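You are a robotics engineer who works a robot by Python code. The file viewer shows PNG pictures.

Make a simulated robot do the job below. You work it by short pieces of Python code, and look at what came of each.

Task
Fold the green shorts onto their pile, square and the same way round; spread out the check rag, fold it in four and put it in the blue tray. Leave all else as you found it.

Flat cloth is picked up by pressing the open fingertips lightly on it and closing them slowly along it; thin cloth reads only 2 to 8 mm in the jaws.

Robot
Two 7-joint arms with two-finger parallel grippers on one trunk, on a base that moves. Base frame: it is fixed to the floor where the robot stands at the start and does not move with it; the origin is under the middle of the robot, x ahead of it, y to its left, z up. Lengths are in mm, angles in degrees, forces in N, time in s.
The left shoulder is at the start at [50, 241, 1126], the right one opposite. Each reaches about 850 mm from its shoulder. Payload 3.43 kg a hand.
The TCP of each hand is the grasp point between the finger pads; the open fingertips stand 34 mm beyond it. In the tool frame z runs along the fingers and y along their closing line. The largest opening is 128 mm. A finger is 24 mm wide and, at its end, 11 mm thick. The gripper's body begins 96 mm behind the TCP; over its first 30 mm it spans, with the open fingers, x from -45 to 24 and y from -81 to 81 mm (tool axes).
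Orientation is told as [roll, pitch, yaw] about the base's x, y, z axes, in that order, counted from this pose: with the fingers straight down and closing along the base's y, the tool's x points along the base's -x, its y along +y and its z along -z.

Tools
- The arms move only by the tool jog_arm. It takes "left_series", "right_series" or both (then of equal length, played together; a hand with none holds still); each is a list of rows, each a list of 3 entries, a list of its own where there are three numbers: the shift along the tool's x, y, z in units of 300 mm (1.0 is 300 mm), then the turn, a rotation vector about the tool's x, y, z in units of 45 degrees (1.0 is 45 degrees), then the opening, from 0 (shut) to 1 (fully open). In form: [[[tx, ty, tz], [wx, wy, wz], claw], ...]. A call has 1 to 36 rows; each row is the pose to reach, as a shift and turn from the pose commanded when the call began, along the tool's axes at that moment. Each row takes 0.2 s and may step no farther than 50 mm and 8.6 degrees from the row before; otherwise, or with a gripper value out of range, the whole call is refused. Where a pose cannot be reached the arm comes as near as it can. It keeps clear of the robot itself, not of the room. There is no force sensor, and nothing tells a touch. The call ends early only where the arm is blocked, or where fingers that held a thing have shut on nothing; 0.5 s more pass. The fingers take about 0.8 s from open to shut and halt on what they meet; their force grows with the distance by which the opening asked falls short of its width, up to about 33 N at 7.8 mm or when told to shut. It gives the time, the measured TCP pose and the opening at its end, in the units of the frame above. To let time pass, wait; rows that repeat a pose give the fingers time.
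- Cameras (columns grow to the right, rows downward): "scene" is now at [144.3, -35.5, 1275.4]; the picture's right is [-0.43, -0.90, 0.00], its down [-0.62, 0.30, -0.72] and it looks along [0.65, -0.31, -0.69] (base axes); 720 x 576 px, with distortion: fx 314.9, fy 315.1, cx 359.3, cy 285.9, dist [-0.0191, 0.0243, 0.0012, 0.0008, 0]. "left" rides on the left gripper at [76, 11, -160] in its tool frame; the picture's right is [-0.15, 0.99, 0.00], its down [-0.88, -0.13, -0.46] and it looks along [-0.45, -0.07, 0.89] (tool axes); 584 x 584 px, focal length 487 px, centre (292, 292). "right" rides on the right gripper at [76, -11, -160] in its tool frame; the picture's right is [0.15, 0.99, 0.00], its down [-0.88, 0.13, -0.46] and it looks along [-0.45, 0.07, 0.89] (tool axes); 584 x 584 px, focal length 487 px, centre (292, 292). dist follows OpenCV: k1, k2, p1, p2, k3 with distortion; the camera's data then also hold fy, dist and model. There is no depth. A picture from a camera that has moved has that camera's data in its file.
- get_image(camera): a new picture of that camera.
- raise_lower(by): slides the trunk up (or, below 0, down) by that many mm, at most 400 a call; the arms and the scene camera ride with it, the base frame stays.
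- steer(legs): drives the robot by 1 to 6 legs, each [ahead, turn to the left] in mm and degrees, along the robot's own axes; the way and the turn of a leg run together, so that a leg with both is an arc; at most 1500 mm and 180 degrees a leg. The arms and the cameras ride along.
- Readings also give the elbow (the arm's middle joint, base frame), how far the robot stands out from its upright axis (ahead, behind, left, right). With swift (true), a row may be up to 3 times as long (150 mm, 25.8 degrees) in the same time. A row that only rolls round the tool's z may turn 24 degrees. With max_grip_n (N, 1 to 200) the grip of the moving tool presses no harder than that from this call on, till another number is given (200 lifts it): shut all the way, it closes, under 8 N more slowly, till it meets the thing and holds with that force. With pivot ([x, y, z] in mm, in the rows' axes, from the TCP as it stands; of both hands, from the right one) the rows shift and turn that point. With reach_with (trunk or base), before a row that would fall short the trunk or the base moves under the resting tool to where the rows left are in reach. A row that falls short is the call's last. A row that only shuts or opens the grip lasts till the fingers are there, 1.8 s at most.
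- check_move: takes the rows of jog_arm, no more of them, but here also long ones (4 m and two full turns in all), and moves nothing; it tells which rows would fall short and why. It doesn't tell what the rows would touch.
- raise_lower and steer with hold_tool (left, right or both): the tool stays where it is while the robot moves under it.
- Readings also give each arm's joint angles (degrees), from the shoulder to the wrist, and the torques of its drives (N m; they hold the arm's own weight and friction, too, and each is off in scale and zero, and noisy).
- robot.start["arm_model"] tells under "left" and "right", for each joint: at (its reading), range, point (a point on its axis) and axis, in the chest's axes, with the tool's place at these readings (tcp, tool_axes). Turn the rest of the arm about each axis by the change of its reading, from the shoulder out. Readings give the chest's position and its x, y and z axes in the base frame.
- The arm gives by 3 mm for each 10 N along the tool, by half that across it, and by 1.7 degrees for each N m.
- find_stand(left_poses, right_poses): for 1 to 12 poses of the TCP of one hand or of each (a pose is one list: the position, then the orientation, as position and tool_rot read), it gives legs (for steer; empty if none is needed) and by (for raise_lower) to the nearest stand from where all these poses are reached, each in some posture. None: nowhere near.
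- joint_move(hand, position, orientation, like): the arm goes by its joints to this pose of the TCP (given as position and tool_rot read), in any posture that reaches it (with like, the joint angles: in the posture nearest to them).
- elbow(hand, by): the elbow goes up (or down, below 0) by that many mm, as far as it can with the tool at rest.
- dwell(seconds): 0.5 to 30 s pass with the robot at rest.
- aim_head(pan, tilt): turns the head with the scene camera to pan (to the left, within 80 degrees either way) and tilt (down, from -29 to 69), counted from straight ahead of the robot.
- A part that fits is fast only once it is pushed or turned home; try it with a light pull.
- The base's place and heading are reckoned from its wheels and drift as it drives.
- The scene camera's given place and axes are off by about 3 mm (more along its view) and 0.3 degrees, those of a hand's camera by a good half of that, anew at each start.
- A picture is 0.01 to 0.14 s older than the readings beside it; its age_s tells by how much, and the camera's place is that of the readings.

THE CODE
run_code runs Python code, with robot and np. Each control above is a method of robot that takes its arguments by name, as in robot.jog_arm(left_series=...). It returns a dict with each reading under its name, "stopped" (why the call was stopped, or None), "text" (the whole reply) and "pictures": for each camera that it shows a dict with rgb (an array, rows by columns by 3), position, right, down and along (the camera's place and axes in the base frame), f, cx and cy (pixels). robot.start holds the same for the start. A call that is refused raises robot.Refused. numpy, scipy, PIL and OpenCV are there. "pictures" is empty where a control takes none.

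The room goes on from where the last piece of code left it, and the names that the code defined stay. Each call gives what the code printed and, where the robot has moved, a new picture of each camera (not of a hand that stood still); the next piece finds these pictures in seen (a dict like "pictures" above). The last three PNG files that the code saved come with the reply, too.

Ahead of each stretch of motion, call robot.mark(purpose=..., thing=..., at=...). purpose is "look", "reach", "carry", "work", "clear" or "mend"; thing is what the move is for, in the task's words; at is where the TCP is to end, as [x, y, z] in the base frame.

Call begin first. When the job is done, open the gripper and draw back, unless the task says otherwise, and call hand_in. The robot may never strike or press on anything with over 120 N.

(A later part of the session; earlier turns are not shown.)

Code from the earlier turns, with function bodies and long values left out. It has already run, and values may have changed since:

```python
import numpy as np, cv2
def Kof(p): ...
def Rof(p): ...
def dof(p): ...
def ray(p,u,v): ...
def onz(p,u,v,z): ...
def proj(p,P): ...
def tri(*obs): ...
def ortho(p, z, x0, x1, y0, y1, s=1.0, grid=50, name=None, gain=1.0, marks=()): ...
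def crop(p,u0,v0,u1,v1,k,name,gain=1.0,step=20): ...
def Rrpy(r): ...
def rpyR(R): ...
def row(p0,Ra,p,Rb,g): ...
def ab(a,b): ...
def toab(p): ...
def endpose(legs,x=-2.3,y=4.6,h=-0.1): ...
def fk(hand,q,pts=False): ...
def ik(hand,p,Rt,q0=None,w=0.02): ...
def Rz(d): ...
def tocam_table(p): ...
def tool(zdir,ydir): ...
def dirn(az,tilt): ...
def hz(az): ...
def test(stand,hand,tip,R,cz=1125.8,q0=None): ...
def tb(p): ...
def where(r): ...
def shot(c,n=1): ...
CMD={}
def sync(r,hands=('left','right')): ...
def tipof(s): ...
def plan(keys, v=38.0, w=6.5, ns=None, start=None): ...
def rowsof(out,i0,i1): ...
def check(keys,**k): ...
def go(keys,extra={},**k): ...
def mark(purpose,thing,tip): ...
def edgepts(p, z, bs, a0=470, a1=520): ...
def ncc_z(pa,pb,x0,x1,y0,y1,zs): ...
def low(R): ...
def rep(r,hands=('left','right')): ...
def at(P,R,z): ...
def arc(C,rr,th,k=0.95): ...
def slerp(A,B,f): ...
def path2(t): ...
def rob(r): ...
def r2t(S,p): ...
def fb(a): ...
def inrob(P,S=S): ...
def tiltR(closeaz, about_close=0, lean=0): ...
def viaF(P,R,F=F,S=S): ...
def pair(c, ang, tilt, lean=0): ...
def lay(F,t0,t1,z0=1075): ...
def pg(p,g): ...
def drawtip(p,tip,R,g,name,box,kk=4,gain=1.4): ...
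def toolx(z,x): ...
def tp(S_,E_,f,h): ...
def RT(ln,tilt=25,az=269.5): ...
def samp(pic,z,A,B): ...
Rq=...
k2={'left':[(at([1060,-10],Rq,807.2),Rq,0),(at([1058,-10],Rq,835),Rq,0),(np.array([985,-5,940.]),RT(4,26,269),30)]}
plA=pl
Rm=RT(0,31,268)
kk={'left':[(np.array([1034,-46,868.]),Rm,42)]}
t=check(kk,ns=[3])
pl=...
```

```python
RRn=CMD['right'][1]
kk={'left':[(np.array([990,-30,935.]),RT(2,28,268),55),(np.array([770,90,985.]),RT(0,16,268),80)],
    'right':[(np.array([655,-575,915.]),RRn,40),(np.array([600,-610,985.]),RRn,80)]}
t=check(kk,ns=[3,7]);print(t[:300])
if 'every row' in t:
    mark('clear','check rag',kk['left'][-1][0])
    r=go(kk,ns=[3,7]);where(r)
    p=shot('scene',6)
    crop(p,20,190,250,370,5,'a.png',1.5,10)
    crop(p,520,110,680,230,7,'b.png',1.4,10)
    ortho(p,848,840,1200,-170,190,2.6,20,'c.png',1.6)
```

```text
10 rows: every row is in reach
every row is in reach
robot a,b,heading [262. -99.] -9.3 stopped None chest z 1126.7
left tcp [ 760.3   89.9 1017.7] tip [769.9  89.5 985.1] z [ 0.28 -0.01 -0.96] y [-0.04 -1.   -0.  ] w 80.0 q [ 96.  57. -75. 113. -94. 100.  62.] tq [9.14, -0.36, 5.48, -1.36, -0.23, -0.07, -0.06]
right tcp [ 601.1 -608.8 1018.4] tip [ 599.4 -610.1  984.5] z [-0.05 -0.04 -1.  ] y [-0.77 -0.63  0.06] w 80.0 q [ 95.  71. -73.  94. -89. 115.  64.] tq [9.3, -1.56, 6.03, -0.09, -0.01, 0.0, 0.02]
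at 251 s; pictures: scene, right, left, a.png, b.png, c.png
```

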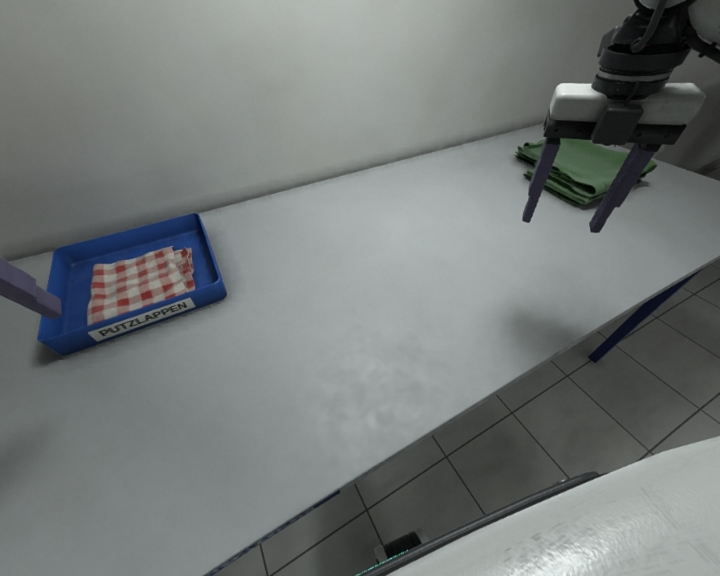

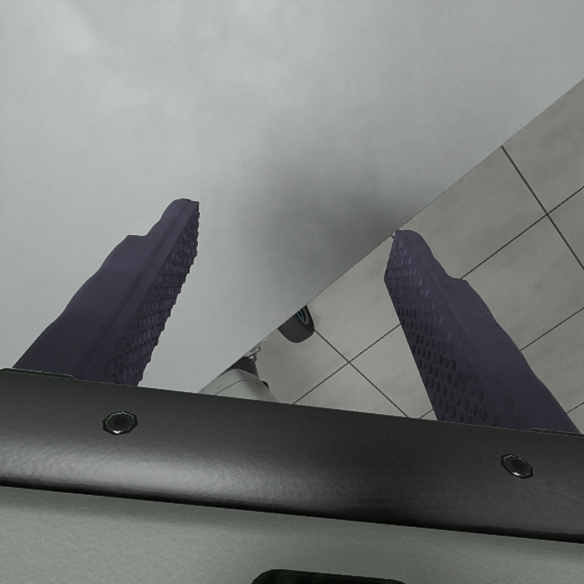

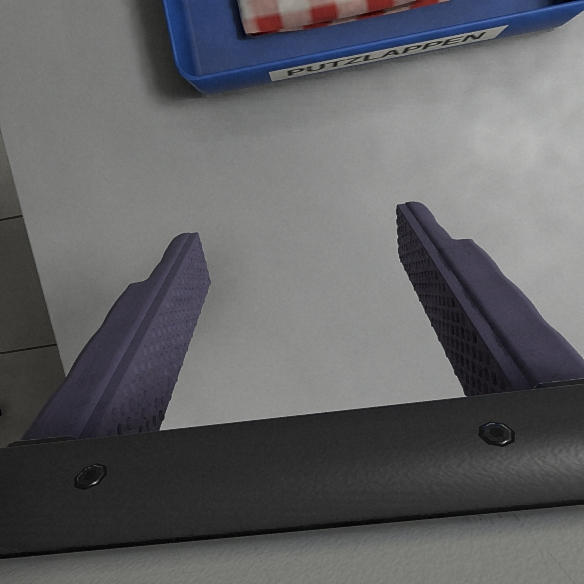

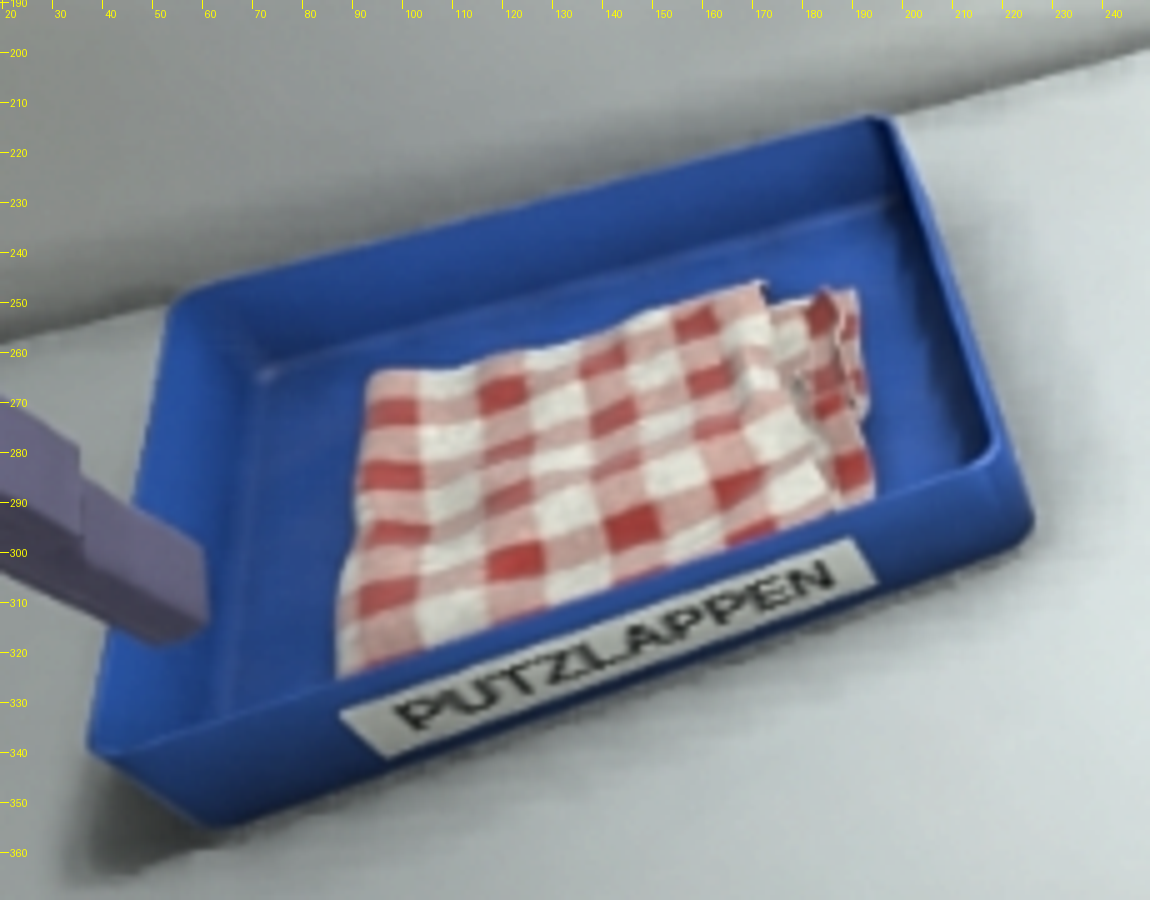

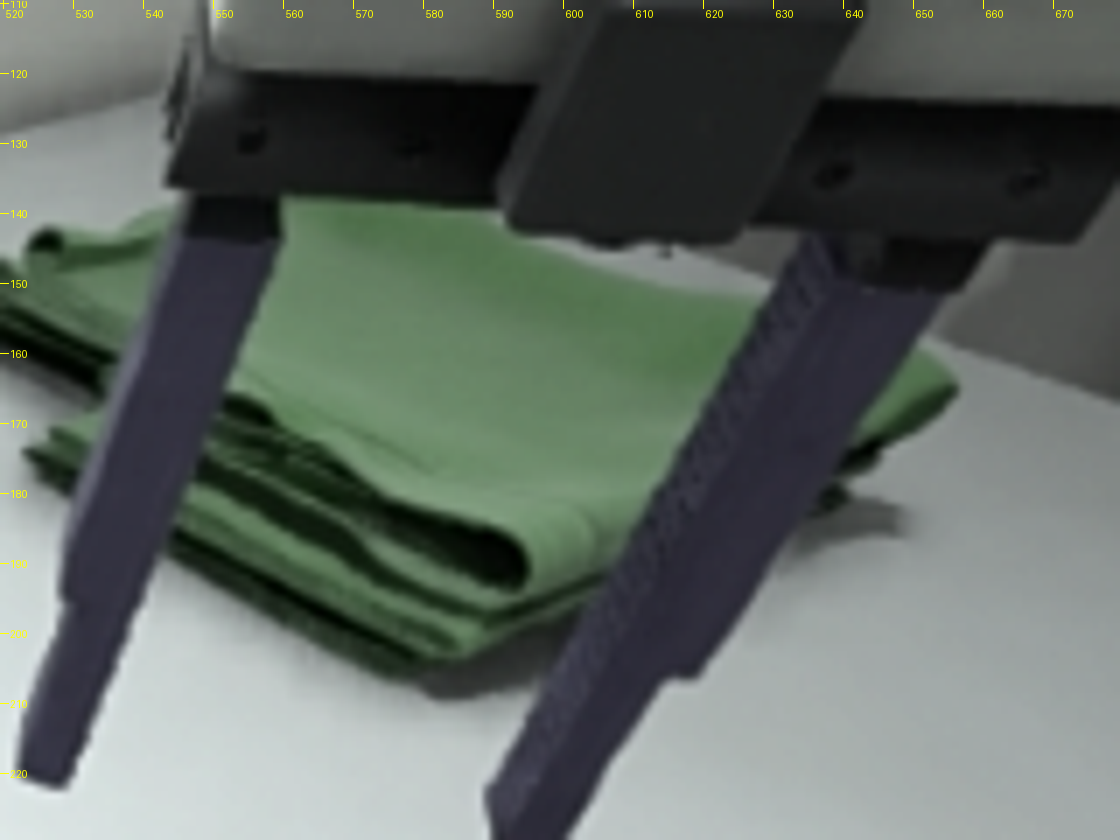

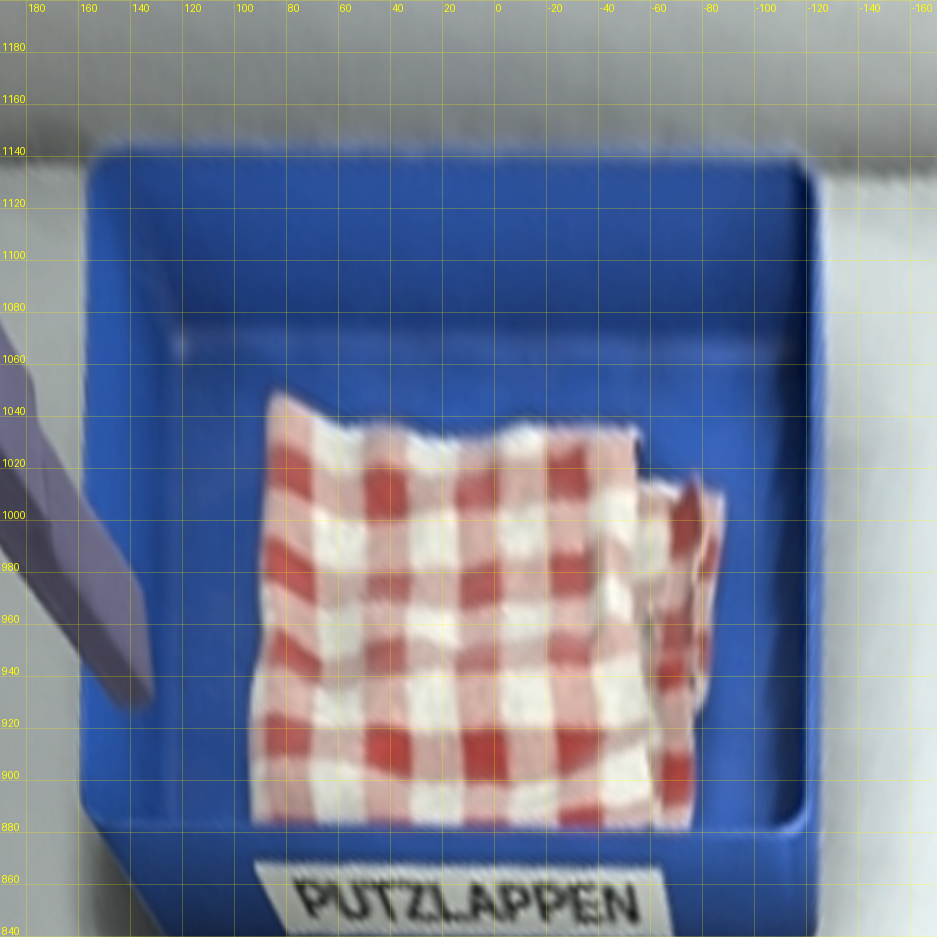

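Request:
hand_in()

```text
Handed in.
```

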